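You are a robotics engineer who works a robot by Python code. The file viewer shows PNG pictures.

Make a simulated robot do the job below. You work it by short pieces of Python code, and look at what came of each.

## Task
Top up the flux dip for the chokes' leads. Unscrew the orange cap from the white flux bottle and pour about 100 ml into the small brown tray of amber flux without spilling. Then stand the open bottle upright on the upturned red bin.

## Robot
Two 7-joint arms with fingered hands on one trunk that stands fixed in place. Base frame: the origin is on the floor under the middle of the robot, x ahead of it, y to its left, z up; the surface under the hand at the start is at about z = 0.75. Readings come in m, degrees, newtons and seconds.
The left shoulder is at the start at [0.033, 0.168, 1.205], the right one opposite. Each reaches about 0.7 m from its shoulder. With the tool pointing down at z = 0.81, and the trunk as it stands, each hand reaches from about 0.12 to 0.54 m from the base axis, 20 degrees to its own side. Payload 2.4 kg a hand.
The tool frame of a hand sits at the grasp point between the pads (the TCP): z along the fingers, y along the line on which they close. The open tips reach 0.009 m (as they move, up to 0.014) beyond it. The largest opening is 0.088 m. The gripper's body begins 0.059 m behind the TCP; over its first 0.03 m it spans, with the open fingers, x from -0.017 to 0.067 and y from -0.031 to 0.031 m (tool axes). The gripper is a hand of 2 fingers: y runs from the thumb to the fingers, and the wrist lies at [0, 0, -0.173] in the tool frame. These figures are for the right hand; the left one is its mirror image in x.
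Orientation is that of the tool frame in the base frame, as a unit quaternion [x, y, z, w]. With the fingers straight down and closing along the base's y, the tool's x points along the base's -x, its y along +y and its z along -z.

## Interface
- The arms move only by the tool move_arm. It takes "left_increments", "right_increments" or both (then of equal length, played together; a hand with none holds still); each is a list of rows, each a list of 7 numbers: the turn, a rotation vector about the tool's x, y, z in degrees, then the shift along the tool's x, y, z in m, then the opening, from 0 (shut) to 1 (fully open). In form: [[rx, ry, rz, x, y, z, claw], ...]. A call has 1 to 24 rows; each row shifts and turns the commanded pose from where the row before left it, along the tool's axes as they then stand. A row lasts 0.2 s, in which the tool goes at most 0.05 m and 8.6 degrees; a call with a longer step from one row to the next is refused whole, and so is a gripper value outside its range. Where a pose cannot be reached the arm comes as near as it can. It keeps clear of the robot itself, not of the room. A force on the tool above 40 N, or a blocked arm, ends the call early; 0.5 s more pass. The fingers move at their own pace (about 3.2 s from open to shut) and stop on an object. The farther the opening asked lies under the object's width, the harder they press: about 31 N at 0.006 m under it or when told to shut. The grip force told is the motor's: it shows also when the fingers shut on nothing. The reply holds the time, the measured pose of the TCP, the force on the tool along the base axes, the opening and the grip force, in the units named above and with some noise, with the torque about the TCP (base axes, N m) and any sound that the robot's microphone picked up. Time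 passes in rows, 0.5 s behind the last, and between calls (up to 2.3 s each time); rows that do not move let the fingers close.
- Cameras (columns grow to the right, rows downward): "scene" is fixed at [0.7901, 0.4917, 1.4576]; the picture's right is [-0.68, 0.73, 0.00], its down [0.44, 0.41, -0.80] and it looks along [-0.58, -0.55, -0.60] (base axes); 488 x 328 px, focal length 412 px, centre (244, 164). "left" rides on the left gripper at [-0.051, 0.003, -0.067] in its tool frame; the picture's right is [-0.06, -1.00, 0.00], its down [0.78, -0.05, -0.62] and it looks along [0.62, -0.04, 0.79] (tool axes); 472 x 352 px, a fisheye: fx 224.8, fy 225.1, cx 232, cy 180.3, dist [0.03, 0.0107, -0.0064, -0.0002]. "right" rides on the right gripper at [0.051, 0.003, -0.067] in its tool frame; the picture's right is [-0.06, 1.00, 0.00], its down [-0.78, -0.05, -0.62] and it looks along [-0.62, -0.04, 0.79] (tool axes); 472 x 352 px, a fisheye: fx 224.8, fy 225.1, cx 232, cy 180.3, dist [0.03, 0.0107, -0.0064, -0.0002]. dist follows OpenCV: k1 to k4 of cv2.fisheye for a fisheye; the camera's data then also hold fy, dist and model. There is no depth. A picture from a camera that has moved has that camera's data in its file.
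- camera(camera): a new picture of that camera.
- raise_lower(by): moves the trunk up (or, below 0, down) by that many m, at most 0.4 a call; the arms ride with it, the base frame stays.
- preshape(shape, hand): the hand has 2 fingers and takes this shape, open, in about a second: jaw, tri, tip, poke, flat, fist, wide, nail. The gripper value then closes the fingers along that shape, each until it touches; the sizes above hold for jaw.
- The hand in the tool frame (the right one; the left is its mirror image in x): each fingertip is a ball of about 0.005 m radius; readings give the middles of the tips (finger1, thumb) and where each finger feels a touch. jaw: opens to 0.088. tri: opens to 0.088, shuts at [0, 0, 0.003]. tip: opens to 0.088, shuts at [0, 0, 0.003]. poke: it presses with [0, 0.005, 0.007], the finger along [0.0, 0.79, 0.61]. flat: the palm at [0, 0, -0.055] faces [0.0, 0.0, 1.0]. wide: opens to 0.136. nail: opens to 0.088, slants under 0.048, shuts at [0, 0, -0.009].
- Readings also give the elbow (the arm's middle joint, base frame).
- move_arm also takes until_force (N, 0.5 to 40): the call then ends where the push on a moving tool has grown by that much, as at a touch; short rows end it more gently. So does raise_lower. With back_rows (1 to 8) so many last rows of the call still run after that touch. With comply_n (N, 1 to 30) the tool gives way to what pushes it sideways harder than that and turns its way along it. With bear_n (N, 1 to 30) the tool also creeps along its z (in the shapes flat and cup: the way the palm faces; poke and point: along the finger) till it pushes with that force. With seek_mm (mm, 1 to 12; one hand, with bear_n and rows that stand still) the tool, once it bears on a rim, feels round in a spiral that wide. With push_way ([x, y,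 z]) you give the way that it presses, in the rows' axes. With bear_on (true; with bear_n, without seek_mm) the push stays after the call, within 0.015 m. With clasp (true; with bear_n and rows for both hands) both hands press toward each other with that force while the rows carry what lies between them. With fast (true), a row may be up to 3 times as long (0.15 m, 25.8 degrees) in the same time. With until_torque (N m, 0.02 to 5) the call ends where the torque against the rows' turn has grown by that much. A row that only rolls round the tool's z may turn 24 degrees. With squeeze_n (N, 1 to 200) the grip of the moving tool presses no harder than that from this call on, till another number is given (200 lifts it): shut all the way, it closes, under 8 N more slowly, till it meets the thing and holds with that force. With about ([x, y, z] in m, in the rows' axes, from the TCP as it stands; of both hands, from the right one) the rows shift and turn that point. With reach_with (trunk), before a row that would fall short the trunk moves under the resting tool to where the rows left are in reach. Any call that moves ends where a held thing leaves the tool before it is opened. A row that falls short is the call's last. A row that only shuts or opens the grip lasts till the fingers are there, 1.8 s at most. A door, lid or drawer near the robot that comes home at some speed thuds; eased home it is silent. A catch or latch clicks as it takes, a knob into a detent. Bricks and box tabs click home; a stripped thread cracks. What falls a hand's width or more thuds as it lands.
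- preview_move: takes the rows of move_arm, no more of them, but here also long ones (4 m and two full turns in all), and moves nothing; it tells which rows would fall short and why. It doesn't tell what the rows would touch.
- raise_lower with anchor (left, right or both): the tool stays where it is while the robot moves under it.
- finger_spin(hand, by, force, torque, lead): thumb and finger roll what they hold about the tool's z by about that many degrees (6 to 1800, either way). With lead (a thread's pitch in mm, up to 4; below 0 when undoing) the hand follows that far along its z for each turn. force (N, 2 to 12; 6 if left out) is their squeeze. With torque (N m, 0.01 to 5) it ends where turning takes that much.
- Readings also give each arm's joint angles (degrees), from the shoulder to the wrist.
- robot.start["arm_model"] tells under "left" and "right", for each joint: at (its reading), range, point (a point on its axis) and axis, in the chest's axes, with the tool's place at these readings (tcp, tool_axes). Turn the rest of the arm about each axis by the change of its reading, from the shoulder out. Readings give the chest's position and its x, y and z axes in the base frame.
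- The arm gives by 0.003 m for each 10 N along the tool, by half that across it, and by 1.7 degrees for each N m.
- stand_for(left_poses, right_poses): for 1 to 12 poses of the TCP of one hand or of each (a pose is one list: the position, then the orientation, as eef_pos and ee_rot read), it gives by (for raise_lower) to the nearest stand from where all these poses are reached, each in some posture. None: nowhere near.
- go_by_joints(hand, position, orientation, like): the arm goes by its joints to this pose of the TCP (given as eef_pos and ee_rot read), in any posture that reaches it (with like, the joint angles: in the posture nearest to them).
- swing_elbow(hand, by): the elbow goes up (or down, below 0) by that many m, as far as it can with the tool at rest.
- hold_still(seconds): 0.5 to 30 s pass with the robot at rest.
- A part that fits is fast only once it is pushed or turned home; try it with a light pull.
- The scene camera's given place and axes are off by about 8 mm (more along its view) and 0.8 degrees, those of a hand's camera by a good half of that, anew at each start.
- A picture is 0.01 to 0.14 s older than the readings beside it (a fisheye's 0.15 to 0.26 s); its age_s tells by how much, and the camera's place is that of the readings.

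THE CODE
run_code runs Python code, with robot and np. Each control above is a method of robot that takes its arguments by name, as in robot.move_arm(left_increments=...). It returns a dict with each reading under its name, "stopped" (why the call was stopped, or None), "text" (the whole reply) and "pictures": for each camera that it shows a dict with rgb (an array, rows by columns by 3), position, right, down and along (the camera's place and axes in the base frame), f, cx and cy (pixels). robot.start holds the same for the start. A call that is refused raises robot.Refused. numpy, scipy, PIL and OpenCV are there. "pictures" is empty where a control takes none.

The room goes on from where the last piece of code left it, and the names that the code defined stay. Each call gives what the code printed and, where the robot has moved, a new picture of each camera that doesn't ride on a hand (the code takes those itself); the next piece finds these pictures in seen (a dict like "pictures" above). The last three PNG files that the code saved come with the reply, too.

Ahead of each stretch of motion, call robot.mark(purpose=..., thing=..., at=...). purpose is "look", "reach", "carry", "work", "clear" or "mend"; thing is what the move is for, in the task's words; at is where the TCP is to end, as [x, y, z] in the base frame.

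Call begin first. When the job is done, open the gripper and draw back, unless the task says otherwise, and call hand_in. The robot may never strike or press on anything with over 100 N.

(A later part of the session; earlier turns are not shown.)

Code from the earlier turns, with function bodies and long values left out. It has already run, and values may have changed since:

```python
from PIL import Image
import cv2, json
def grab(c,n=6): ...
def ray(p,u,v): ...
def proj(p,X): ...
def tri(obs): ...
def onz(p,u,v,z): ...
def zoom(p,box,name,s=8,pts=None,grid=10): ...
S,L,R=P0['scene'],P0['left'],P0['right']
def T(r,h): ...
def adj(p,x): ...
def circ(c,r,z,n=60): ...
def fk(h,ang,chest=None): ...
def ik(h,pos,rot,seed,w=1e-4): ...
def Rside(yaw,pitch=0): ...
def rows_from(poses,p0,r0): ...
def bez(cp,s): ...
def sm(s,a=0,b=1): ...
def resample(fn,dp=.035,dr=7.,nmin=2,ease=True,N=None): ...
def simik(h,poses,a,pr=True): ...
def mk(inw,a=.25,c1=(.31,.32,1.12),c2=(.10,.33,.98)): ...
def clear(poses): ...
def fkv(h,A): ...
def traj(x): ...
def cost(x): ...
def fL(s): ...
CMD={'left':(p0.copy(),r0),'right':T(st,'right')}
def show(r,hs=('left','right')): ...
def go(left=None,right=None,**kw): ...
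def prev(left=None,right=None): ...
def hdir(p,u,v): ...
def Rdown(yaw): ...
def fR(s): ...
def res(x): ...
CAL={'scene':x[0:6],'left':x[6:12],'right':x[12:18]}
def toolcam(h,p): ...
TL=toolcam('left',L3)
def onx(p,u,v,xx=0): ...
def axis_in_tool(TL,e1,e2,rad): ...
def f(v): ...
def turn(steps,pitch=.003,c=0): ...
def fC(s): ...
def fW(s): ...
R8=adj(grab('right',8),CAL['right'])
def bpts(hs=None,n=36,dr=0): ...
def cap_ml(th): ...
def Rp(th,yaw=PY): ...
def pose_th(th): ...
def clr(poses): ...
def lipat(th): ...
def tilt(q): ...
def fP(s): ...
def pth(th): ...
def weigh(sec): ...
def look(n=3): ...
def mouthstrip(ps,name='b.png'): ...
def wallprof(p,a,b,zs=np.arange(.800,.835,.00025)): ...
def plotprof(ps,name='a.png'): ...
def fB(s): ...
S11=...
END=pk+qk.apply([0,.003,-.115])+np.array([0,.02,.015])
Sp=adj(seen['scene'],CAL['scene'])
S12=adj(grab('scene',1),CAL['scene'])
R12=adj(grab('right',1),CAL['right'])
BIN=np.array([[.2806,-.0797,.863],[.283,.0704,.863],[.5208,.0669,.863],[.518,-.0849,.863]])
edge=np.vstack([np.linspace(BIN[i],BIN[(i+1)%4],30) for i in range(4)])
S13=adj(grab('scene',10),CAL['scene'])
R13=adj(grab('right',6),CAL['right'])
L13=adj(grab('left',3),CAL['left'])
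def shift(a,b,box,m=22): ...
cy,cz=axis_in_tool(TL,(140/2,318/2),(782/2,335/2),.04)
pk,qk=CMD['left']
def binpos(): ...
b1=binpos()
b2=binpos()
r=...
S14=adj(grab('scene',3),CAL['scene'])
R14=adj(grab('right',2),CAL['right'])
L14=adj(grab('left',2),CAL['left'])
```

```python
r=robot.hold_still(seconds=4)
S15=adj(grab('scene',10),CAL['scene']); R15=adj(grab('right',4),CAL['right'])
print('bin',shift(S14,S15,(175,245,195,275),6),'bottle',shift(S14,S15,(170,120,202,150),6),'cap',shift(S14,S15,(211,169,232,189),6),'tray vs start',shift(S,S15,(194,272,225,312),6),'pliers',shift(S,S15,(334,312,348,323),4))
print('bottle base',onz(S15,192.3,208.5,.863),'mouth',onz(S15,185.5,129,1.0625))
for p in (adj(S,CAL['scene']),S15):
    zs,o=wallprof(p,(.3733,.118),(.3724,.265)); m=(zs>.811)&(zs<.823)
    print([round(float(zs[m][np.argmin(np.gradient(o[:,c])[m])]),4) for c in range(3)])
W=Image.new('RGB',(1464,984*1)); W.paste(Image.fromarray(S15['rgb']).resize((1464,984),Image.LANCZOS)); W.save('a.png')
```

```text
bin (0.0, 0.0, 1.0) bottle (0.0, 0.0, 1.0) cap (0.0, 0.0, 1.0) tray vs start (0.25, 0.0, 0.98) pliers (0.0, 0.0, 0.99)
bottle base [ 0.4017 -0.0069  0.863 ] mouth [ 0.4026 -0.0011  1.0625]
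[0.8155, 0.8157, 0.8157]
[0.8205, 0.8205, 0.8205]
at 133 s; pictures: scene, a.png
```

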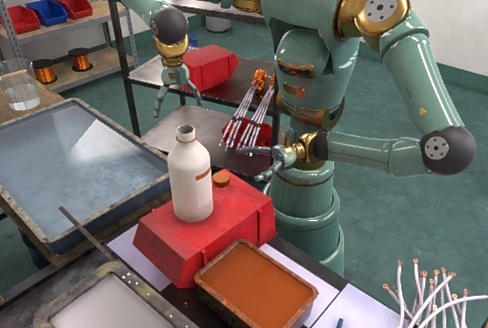

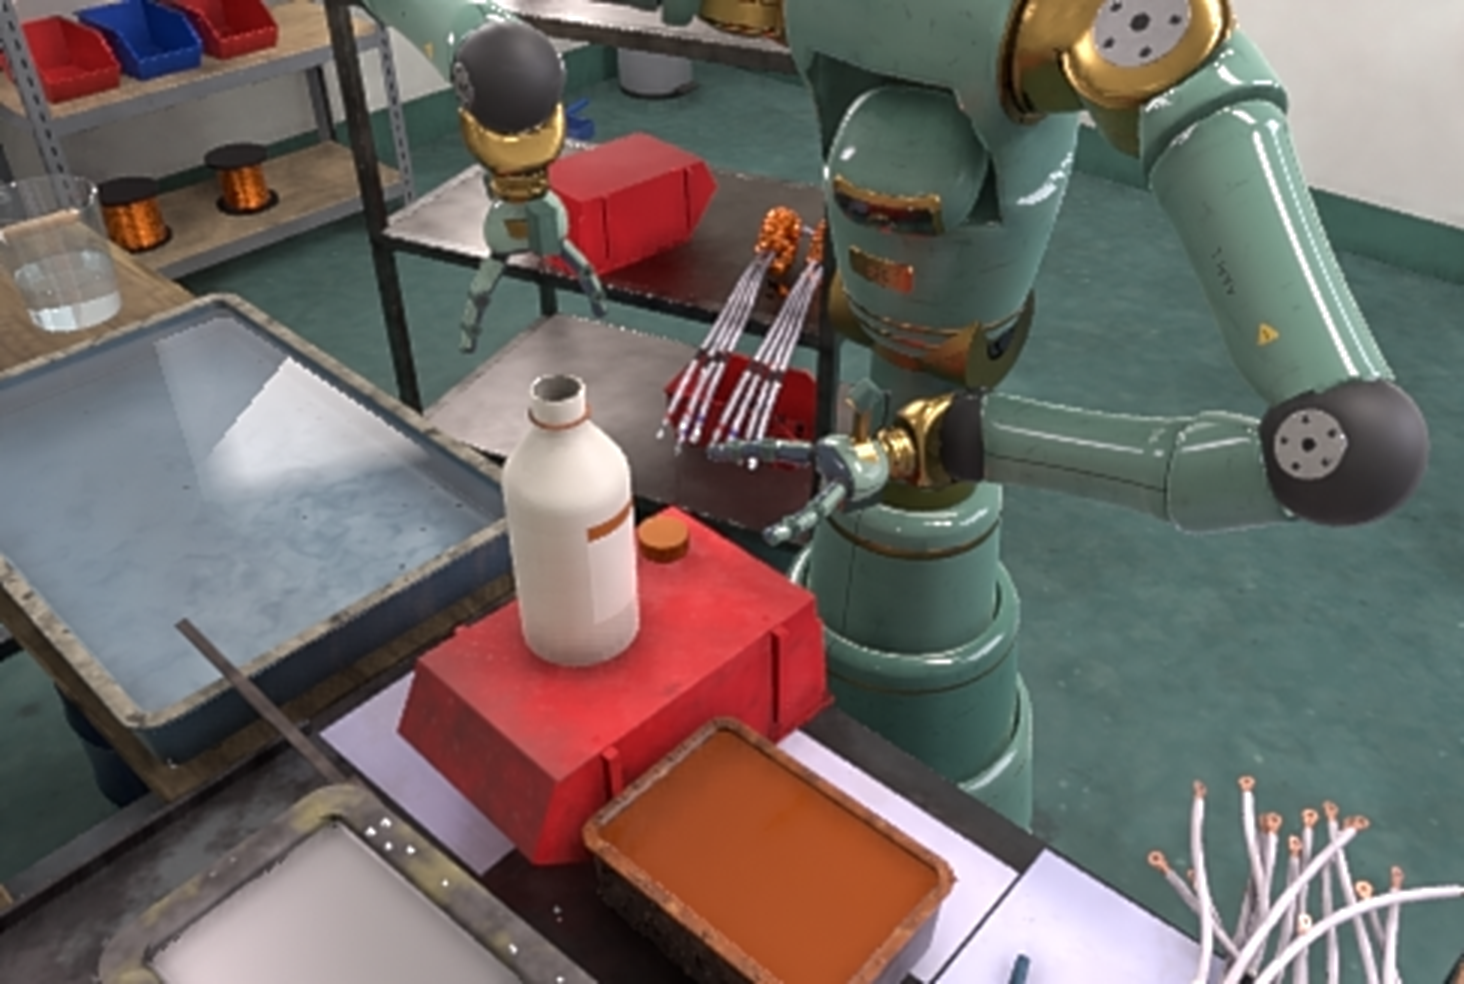

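Request:
hand_in()

```text
Handed in.
```

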